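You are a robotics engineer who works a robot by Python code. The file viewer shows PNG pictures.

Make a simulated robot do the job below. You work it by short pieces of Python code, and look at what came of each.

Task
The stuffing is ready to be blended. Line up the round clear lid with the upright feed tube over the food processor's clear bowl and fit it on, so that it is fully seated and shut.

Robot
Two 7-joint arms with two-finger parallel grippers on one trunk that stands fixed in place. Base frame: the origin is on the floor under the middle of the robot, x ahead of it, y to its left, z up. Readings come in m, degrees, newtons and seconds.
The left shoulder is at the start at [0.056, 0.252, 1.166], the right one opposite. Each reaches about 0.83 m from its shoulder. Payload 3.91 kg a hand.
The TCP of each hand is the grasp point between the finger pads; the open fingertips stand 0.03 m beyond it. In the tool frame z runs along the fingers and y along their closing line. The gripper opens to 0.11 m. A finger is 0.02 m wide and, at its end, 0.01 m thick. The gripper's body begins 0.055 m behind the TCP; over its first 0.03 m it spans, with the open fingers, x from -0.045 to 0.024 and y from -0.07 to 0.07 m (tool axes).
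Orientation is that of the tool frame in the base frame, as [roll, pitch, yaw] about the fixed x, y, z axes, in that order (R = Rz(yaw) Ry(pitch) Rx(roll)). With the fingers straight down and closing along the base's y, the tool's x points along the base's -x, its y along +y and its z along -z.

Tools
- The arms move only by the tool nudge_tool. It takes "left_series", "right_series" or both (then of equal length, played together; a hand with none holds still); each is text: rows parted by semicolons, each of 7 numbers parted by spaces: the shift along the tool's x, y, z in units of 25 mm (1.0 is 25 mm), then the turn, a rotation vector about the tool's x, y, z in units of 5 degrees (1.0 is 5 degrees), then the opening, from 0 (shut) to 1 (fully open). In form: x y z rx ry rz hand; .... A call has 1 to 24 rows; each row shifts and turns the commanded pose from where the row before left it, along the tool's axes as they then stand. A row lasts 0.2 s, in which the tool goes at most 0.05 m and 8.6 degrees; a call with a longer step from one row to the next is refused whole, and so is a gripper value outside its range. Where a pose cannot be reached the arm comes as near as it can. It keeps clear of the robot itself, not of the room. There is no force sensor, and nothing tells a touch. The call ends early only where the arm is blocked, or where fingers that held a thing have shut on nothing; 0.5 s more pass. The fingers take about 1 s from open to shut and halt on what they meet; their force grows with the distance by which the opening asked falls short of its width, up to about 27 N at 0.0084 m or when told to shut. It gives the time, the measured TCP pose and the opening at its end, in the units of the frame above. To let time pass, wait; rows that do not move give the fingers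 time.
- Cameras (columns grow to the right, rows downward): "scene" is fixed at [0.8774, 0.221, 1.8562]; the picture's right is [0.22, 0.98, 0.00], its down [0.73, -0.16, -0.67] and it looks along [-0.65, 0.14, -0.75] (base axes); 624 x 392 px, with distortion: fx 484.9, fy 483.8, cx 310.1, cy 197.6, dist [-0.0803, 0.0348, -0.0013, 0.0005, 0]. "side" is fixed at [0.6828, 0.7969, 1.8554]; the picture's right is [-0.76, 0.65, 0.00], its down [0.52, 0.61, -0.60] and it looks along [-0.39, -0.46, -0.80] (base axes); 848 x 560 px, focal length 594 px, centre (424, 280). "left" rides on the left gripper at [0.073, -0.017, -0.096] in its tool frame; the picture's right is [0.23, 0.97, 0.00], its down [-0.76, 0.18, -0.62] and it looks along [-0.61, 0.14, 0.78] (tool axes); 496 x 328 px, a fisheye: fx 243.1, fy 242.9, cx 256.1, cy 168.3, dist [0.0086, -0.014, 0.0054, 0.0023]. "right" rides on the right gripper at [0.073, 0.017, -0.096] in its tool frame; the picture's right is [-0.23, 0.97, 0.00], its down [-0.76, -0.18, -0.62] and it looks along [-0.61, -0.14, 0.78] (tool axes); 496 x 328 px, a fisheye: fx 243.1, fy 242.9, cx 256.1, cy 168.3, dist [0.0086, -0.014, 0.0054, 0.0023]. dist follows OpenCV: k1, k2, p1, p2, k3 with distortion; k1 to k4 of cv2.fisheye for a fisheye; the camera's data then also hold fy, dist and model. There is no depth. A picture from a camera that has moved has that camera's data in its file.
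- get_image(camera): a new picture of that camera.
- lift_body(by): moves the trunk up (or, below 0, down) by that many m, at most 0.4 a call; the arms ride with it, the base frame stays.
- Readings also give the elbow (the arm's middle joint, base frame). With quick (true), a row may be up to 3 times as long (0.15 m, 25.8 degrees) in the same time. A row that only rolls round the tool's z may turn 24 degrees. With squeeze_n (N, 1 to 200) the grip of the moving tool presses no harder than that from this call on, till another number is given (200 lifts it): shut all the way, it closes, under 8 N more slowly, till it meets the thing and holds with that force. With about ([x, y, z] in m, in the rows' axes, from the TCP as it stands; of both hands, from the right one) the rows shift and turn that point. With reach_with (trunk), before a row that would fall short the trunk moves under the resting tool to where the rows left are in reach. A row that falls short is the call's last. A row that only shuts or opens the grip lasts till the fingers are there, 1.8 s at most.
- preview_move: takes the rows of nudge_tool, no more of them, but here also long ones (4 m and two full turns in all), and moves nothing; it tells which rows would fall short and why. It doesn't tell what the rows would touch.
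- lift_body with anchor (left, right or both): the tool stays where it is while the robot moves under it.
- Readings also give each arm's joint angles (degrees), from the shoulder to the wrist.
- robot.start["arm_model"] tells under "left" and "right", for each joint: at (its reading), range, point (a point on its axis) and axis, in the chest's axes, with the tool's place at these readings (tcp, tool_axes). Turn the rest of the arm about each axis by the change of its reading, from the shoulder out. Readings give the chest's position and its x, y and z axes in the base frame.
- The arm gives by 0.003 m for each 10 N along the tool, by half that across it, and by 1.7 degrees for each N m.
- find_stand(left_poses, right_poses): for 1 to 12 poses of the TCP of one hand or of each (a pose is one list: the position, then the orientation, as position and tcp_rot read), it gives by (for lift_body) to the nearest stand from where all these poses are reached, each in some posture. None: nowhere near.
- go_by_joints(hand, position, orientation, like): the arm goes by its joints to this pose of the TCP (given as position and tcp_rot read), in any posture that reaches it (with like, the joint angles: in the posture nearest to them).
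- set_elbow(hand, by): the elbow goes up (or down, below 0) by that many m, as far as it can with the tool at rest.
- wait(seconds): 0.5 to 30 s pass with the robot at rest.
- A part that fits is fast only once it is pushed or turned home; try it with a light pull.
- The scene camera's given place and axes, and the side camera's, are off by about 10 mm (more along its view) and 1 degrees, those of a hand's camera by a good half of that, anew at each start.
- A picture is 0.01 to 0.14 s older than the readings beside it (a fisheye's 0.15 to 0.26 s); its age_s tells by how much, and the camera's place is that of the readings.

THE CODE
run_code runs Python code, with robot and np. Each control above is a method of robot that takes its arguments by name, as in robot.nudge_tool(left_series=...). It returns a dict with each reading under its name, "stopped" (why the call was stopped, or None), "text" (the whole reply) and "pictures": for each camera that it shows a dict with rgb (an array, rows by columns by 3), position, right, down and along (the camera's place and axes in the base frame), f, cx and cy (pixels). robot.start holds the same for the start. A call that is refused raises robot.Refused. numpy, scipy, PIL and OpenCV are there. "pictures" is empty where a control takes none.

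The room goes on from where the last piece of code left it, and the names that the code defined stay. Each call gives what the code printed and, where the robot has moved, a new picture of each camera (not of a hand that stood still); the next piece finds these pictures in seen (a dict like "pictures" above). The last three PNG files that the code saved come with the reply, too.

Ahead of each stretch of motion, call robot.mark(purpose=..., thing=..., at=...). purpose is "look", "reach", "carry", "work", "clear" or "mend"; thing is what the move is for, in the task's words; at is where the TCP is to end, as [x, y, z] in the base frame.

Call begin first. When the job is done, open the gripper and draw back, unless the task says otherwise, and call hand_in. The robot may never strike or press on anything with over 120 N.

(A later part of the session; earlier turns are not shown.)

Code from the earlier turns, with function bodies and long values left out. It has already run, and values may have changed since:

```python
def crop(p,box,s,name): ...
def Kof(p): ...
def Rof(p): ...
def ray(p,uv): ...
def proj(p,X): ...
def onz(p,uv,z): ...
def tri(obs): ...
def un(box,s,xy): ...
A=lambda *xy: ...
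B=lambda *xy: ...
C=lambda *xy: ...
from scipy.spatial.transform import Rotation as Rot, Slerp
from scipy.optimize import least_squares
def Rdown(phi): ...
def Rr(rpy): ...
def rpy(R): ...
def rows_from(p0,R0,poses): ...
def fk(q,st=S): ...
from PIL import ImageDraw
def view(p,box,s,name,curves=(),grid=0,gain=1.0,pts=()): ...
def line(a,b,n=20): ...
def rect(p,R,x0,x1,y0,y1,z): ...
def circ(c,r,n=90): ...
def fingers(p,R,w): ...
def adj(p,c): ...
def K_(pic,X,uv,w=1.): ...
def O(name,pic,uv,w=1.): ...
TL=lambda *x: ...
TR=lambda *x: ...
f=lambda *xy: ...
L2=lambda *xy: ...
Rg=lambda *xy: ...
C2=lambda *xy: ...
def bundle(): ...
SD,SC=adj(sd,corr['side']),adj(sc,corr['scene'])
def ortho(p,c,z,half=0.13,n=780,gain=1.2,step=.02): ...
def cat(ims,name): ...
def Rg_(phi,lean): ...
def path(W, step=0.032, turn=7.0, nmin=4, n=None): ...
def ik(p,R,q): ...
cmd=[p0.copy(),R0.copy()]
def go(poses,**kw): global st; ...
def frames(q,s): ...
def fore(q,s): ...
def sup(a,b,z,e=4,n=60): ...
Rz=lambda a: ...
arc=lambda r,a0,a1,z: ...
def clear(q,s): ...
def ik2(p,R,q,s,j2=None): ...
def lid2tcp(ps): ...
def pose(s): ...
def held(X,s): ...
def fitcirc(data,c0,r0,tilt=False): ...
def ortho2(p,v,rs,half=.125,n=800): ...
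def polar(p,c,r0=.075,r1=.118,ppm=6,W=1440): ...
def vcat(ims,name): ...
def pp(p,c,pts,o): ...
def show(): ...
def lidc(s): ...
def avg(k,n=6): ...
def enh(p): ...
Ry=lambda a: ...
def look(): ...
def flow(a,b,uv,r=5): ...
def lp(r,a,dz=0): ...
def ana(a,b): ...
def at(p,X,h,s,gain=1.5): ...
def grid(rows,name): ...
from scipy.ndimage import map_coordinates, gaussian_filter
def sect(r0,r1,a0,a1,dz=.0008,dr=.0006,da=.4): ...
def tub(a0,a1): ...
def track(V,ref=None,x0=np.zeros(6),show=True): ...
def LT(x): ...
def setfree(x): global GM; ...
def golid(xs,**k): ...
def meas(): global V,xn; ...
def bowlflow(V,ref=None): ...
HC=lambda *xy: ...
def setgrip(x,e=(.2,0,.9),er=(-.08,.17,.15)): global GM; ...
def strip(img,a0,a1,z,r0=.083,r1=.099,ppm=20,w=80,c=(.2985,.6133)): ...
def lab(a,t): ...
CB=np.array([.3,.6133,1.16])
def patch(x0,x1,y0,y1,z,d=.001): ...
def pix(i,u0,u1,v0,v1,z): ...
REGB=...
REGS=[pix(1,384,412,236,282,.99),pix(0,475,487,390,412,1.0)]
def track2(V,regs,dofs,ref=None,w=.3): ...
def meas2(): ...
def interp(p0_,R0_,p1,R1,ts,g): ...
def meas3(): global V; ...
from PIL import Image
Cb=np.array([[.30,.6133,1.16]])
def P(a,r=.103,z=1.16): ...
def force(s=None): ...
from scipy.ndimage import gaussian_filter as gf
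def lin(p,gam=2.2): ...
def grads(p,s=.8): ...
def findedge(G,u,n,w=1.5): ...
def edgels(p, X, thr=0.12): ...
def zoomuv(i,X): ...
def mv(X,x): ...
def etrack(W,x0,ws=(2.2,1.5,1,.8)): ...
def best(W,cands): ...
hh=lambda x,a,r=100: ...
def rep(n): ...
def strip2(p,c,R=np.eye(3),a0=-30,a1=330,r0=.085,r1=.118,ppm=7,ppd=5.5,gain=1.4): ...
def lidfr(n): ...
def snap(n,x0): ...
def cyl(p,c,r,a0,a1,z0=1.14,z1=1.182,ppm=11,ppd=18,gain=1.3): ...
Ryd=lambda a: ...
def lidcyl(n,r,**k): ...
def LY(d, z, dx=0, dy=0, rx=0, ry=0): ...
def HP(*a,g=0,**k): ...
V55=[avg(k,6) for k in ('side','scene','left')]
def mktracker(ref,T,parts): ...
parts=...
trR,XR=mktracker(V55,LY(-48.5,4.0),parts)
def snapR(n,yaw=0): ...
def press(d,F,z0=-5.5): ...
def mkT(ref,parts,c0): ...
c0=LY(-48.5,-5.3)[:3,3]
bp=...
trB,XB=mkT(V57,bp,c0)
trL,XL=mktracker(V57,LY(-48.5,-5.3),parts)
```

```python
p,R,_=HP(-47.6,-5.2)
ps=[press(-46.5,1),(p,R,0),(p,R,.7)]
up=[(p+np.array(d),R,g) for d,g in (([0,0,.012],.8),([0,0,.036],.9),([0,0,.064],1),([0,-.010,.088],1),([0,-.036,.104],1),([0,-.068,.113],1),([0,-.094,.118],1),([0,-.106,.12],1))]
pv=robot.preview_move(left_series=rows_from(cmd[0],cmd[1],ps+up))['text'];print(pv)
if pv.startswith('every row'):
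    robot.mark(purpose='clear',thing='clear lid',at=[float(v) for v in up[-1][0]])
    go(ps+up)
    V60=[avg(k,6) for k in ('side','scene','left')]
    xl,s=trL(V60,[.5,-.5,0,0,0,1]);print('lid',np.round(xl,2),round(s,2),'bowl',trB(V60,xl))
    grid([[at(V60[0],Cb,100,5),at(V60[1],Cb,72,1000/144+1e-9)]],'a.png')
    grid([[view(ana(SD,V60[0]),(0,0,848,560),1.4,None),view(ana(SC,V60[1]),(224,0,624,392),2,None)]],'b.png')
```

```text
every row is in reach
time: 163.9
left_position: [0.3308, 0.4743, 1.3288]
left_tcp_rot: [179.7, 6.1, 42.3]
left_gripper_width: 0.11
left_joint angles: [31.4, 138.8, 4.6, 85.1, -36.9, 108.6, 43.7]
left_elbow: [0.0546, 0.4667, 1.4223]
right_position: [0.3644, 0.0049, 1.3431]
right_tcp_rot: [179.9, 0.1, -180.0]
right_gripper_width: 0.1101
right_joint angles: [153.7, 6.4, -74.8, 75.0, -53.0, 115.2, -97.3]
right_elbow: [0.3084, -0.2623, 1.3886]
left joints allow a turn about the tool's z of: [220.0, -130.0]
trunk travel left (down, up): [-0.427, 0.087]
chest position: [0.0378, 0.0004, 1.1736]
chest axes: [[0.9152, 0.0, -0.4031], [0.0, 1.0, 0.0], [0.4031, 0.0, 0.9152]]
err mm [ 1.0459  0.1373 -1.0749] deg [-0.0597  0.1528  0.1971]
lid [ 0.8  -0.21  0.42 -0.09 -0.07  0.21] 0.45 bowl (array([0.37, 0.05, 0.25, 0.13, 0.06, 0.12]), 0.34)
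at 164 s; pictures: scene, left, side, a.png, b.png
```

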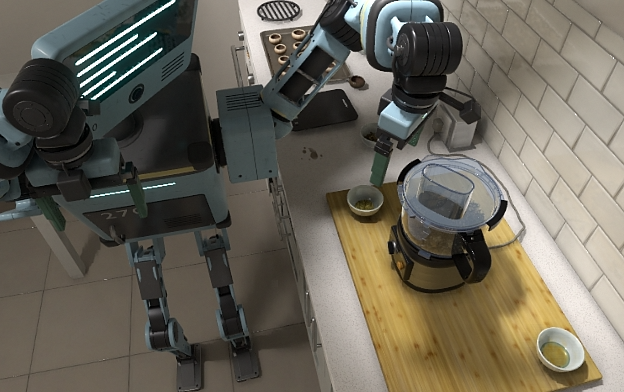

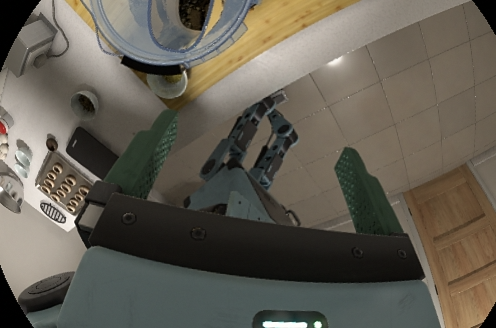

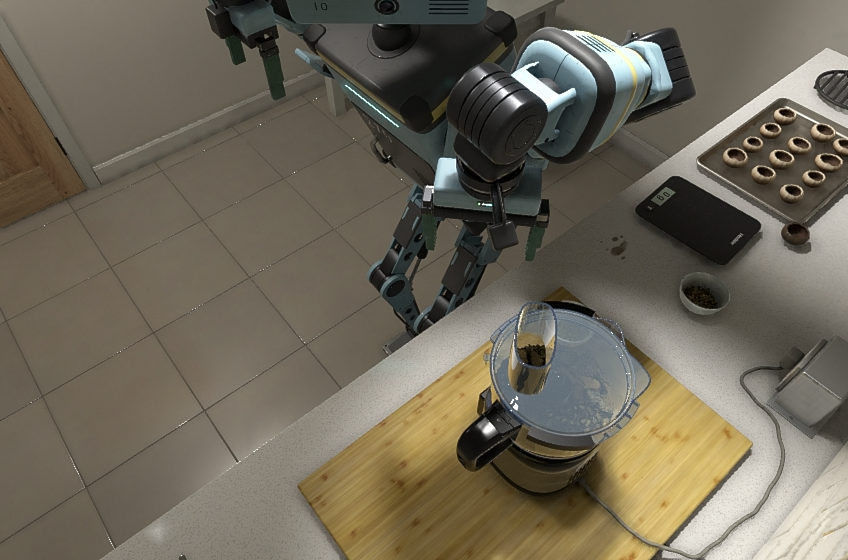

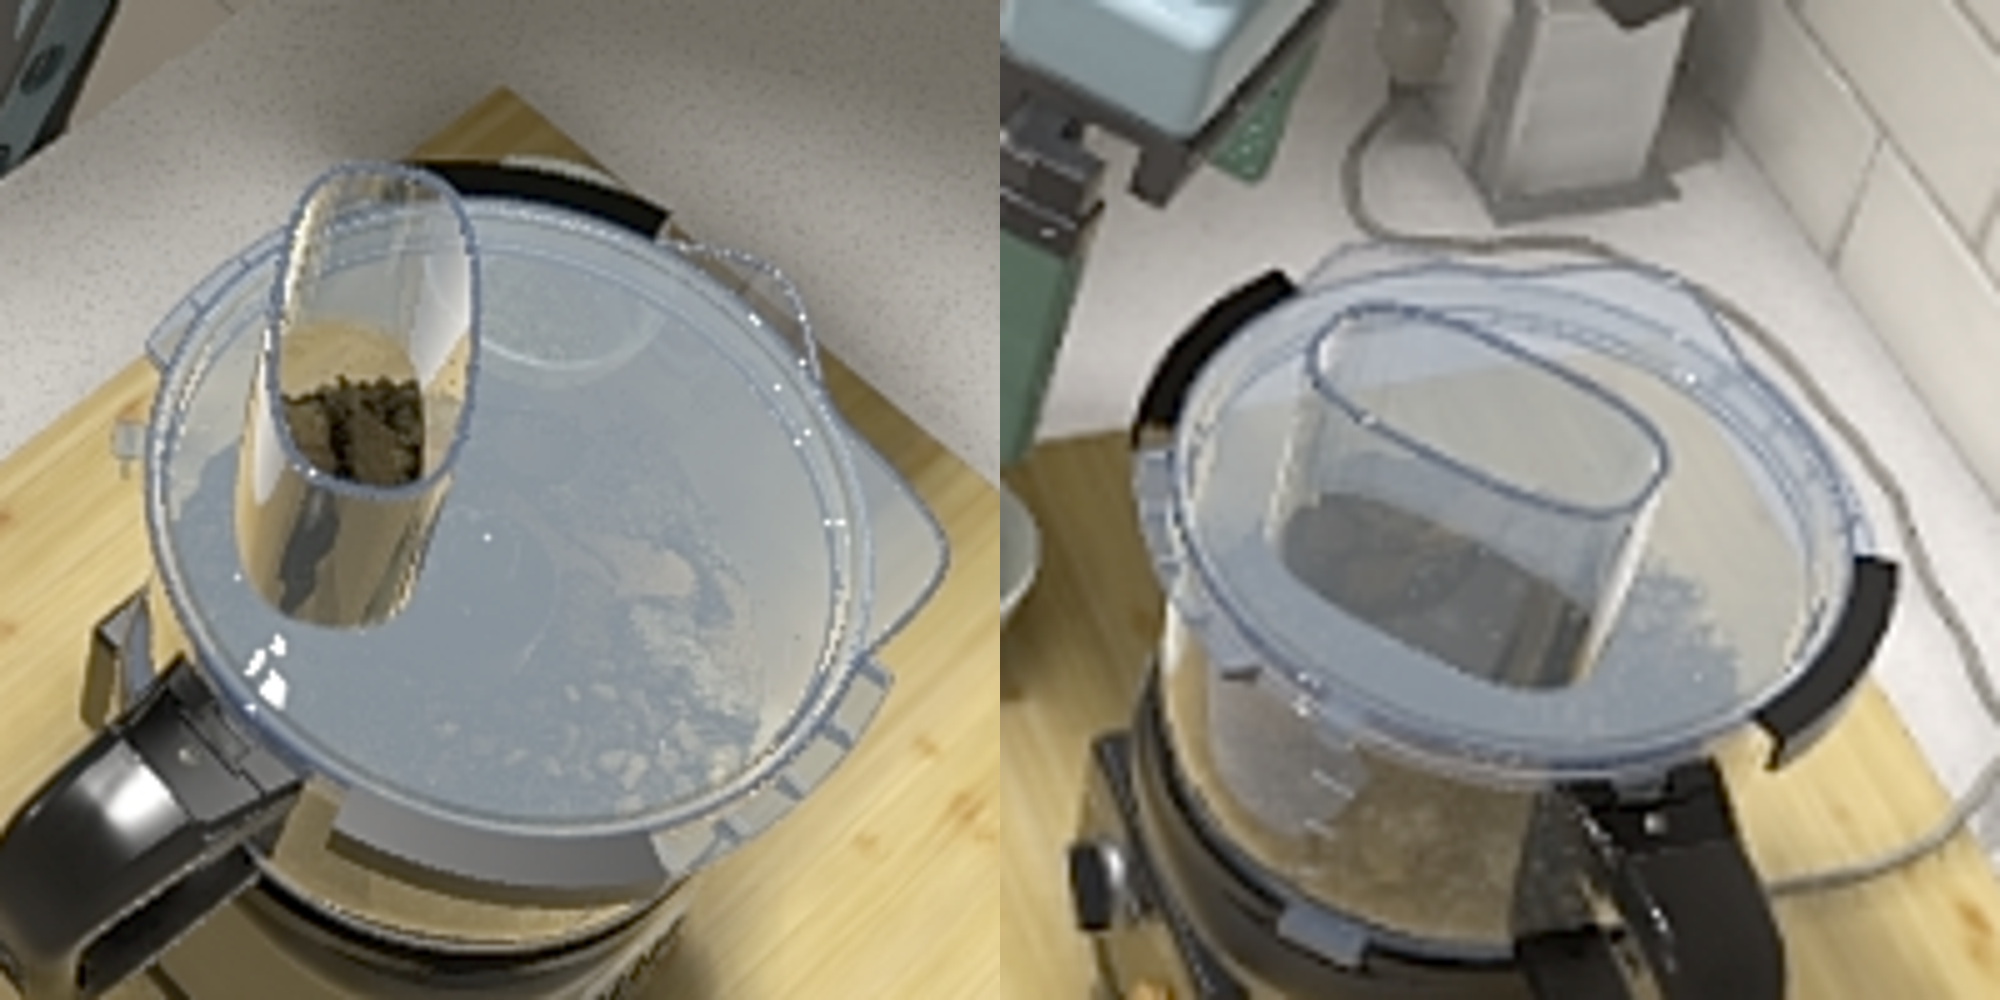

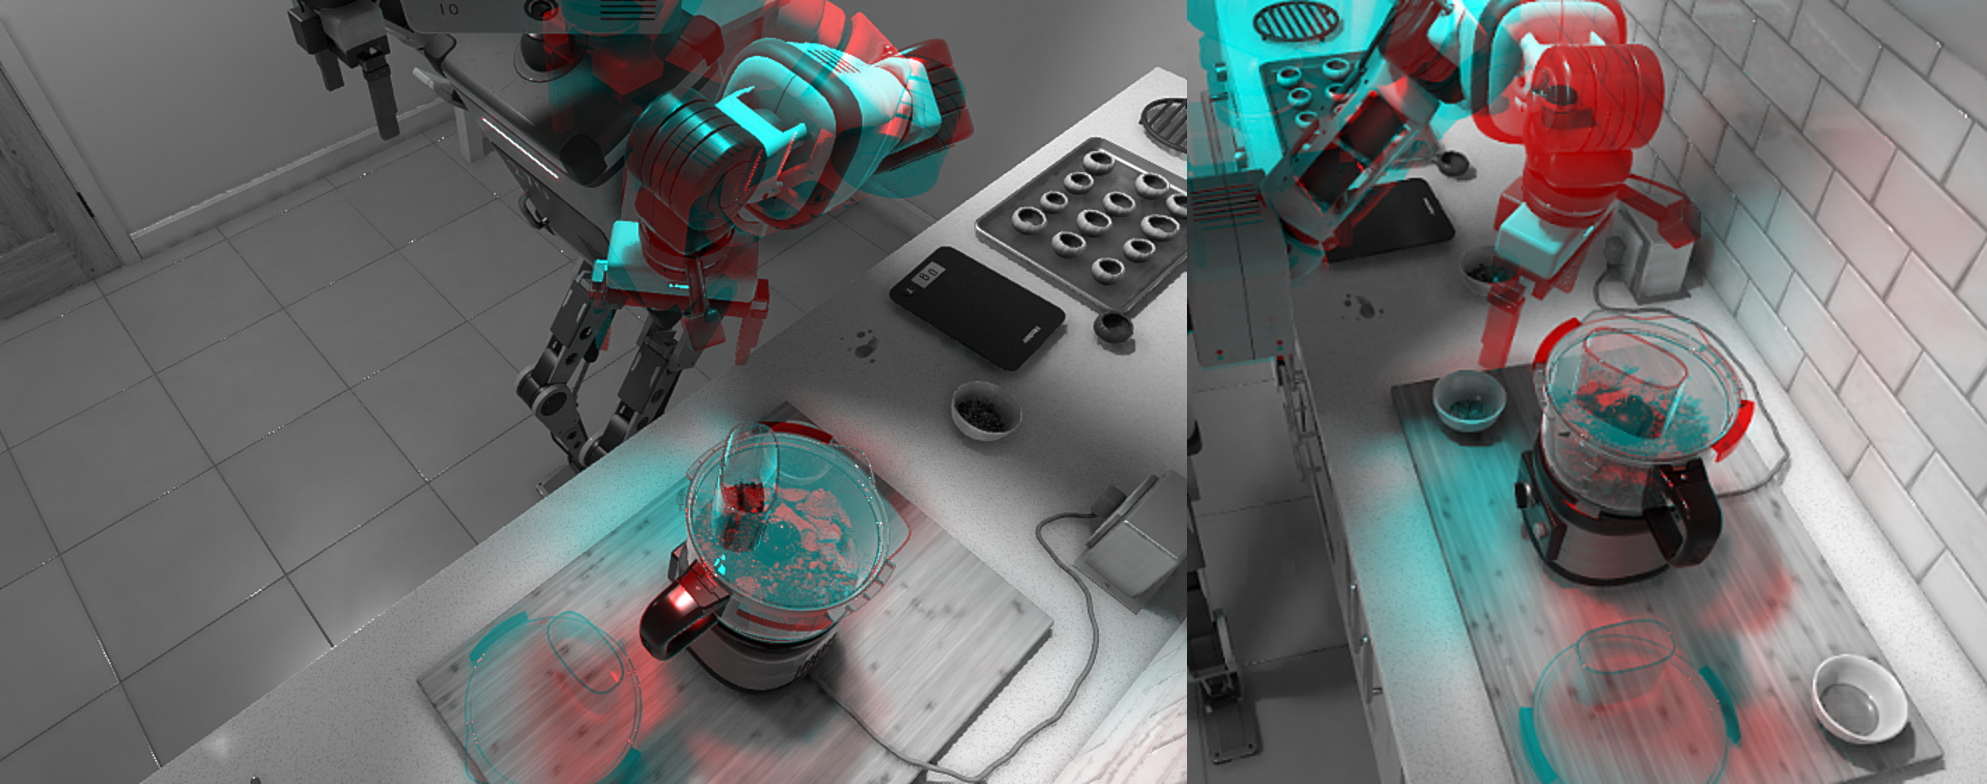

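```python
out=[]
for n,c in(('V56',(.2999,.6138)),('V57',(.2999,.6138)),('V60',(.3003,.6138))):
    W=globals()[n];out.append([cyl(W[1],c,.094,310,380,z0=1.148,z1=1.176,ppd=12),cyl(W[0],c,.094,0,70,z0=1.148,z1=1.176,ppd=12)])
grid(out,'a.png')
tr2,_=mktracker(V60,LY(-48.3,-5.1,dx=.5),[(0,sect(.0925,.109,65,109),.15,None),(0,sect(.098,.119,164,192,dz=0),.1,None),(1,sect(.0925,.109,65,112),.2,None),(1,sect(.0925,.109,243,290),.2,None),(1,tub(25,150),.06,None),(1,tub(240,325),.06,None)])
tb2,_=mkT(V60,[(0,sect(.099,.107,68,115,dz=-.003),.1),(1,sect(.098,.107,246,296,dz=-.003),.1),(1,sect(.11,.16,12,18,dz=-.01,dr=.001),.25),(0,REGB[3][1],.25),(1,REGB[5][1],.25),(0,sect(.098,.106,287,296,dz=-.003),.1)],c0)
for n in('V56','V57','V58','V59'):
    W=globals()[n];xl,s=tr2(W,[0,0,0,0,0,.8 if n=='V59' else 0]);xb,_=tb2(W,[0,0,0,0,0,xl[5]]);print(n,'minus now, lid',np.round(xl,2),'bowl',xb,'rel',np.round(xl-xb,2))
```

```text
V56 minus now, lid [-0.15 -0.06  0.89  0.05  0.12 -0.17] bowl [-0.42  0.13  0.19 -0.01 -0.06 -0.17] rel [ 0.27 -0.19  0.7   0.06  0.18  0.  ]
V57 minus now, lid [-0.81  0.19 -0.47  0.07  0.09 -0.13] bowl [-0.38  0.1   0.1  -0.03 -0.08 -0.17] rel [-0.43  0.09 -0.57  0.1   0.17  0.04]
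V58 minus now, lid [-0.39  0.43 -0.36 -0.04  0.23 -0.38] bowl [-0.06  0.18  0.25  0.18 -0.1  -0.44] rel [-0.33  0.25 -0.61 -0.22  0.33  0.06]
V59 minus now, lid [ 0.2  -0.64 -0.21 -0.15  0.13  0.9 ] bowl [ 0.56 -1.06  0.38  0.75 -0.05  0.69] rel [-0.36  0.42 -0.59 -0.9   0.18  0.21]
at 164 s; pictures: a.png
```

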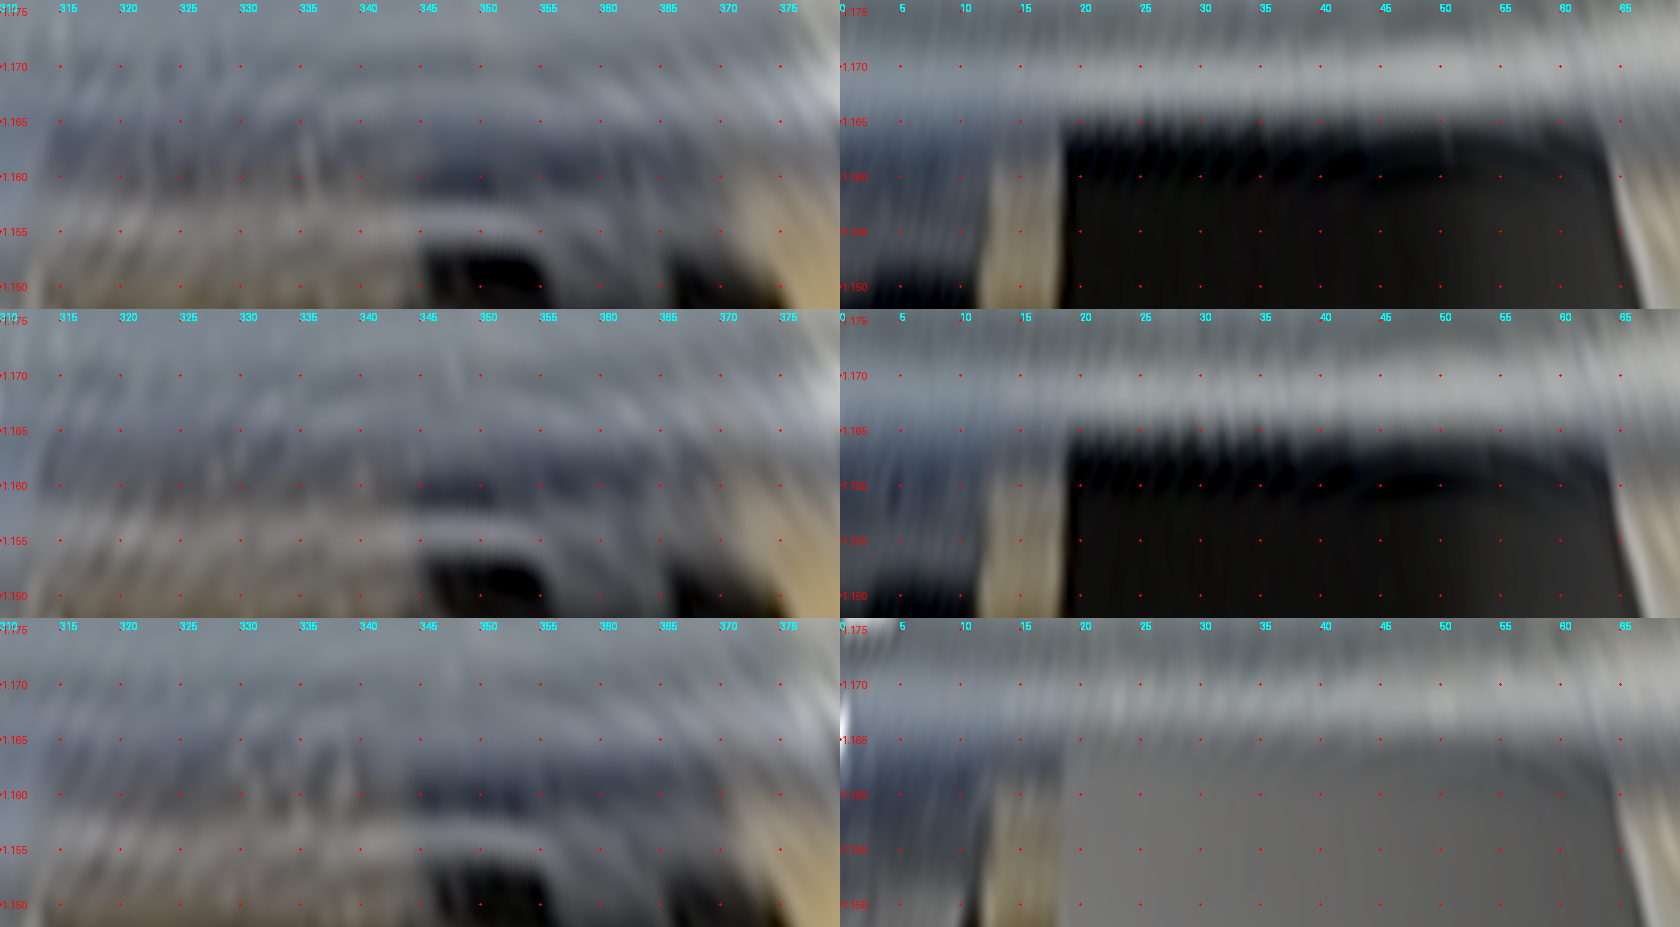

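```python
def prof(p,a0,a1,rs,z=1.16):
    t=np.radians(np.arange(a0,a1,.2));T,Q=np.meshgrid(t,rs);X=np.c_[.3+(Q*np.cos(T)).ravel(),.6136+(Q*np.sin(T)).ravel(),np.full(T.size,z)]
    u=proj(p,X);return np.stack([np.median(map_coordinates(p['rgb'][...,k].astype(float),[u[:,1],u[:,0]],order=3).reshape(T.shape),axis=1) for k in range(3)],1)
rs=np.arange(.078,.112,.0001)
im=Image.new('RGB',(1800,1200),'white');d=ImageDraw.Draw(im)
cols={'V56':'red','V57':'blue','V58':'cyan','V59':'green','V60':'black'}
for j,(i,a0,a1) in enumerate([(0,78,88),(0,92,108),(1,256,280)]):
    for n,c in cols.items():
        pr=prof(globals()[n][i],a0,a1,rs);v=gf(pr[:,2],2);g=np.gradient(v)
        m=(rs>.100)&(rs<.108);k=np.argmin(np.where(m,g,9));sh=rs[k]-.1035
        d.line([((r-sh-.078)*5e4,400*j+390-1.6*y) for r,y in zip(rs,v)],fill=c,width=2);print(i,a0,n,'lug edge',round(rs[k]*1000,2))
    for r in range(78,112,2):d.text(((r-78)*50,400*j+385),str(r),fill='gray')
im.save('a.png')
grid([[at(globals()[n][0],P(103,.097),28,8) for n in('V56','V57','V59','V60')],[at(globals()[n][1],P(262,.097),20,11.2+1e-9) for n in('V56','V57','V59','V60')]],'b.png')
view(V60[2],(85,0,265,100),9,'c.png',gain=1.3)
```

```text
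0 78 V56 lug edge 104.7
0 78 V57 lug edge 104.6
0 78 V58 lug edge 104.8
0 78 V59 lug edge 103.8
0 78 V60 lug edge 102.8
0 92 V56 lug edge 104.7
0 92 V57 lug edge 104.3
0 92 V58 lug edge 104.5
0 92 V59 lug edge 103.3
0 92 V60 lug edge 102.9
1 256 V56 lug edge 104.3
1 256 V57 lug edge 104.4
1 256 V58 lug edge 103.1
1 256 V59 lug edge 104.9
1 256 V60 lug edge 103.6
at 164 s; pictures: a.png, b.png, c.png
```

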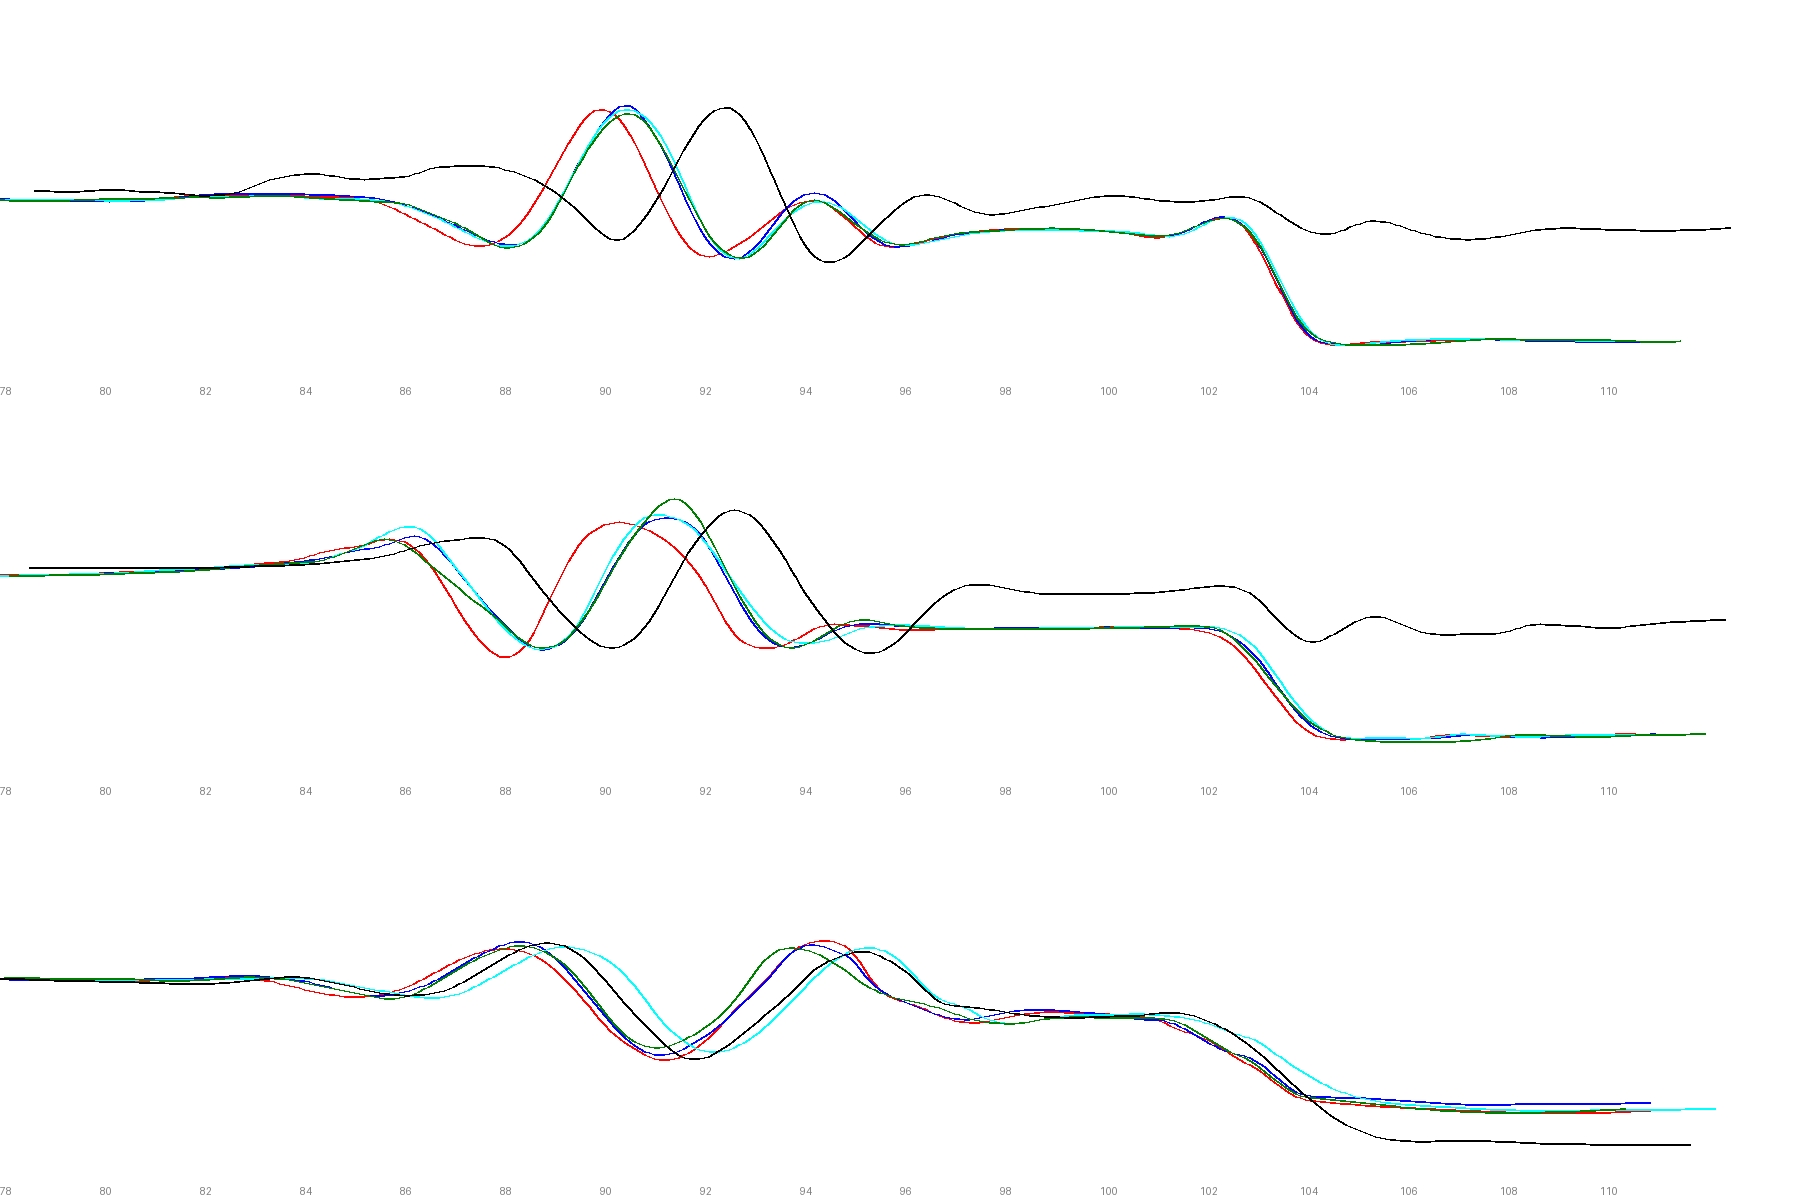

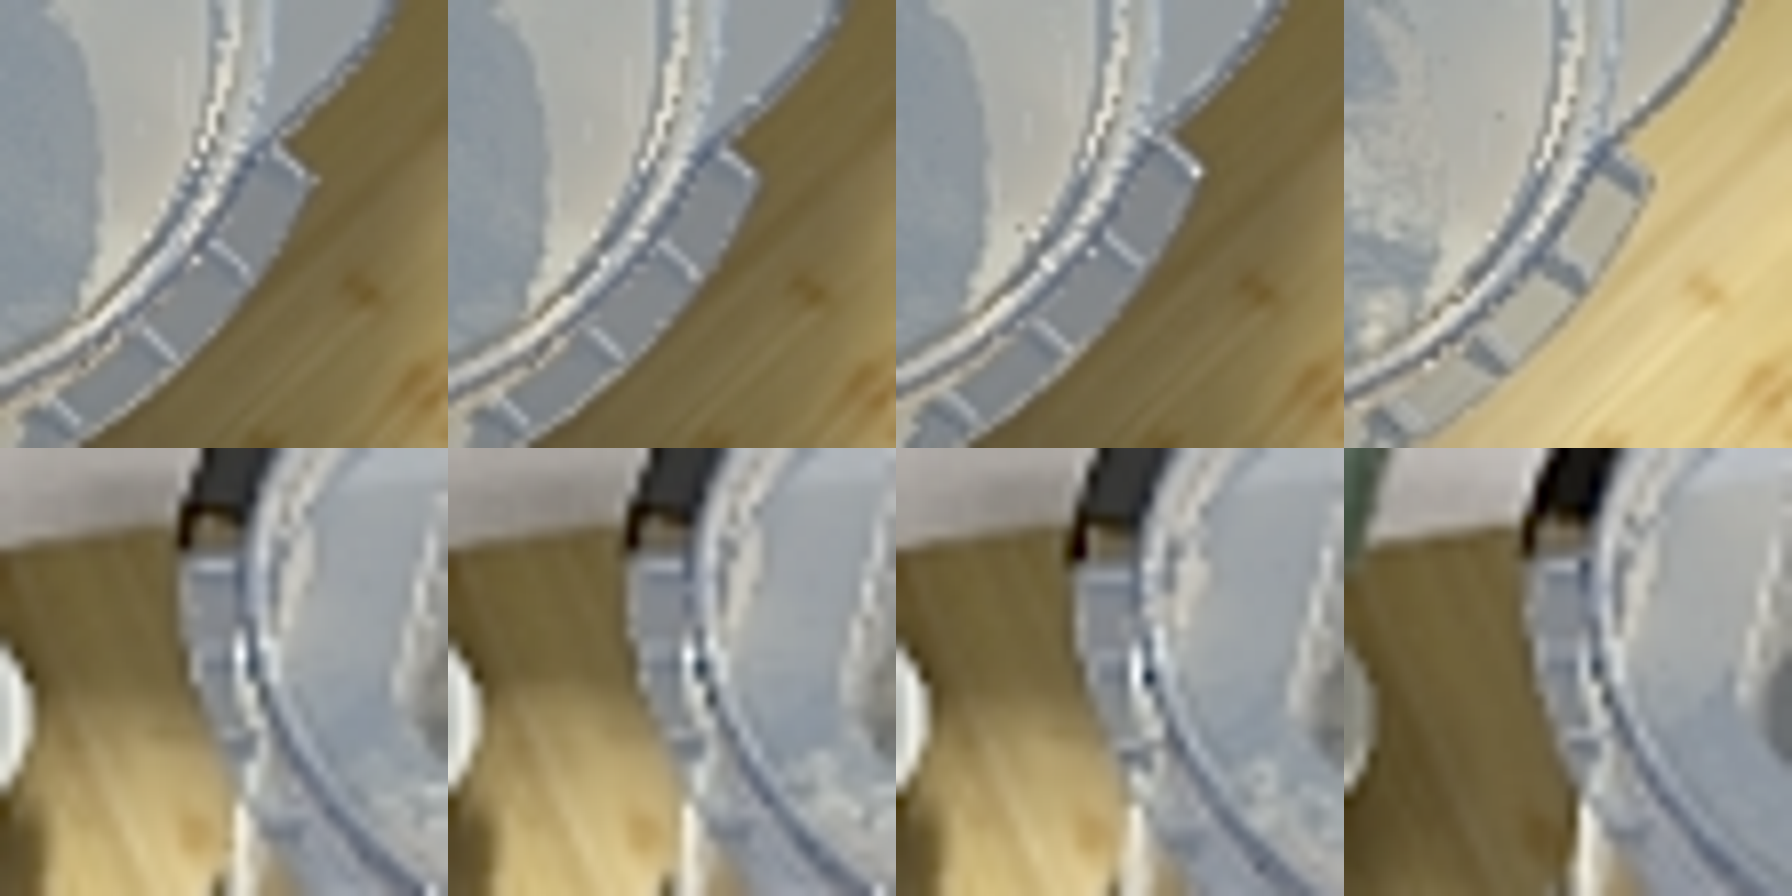

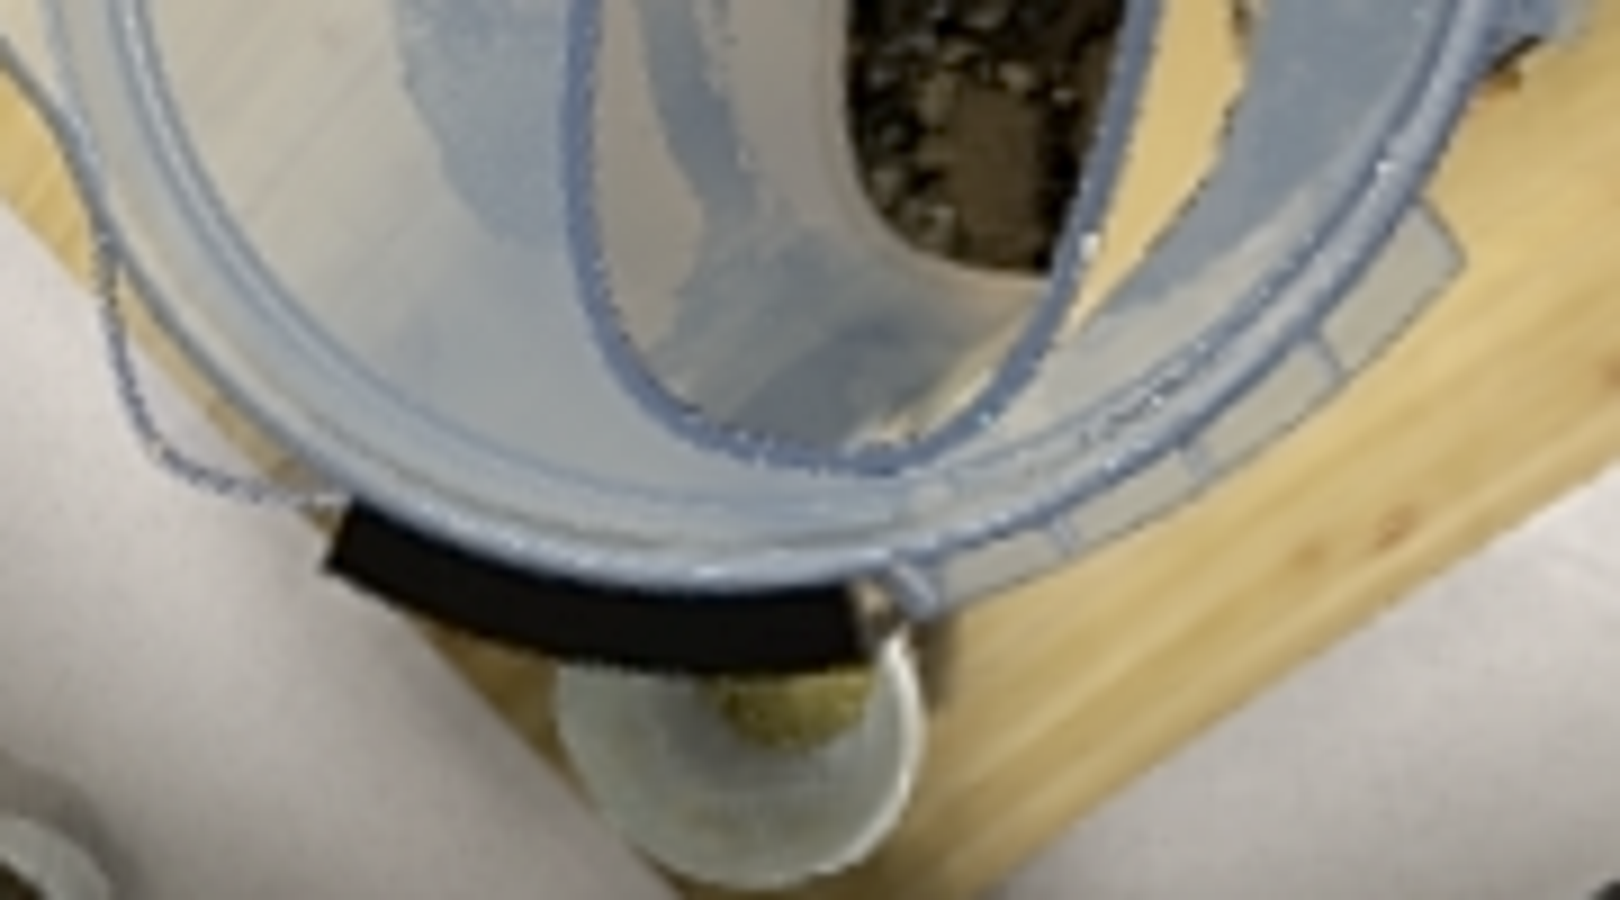

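Request:
hand_in()

```text
Handed in.
```

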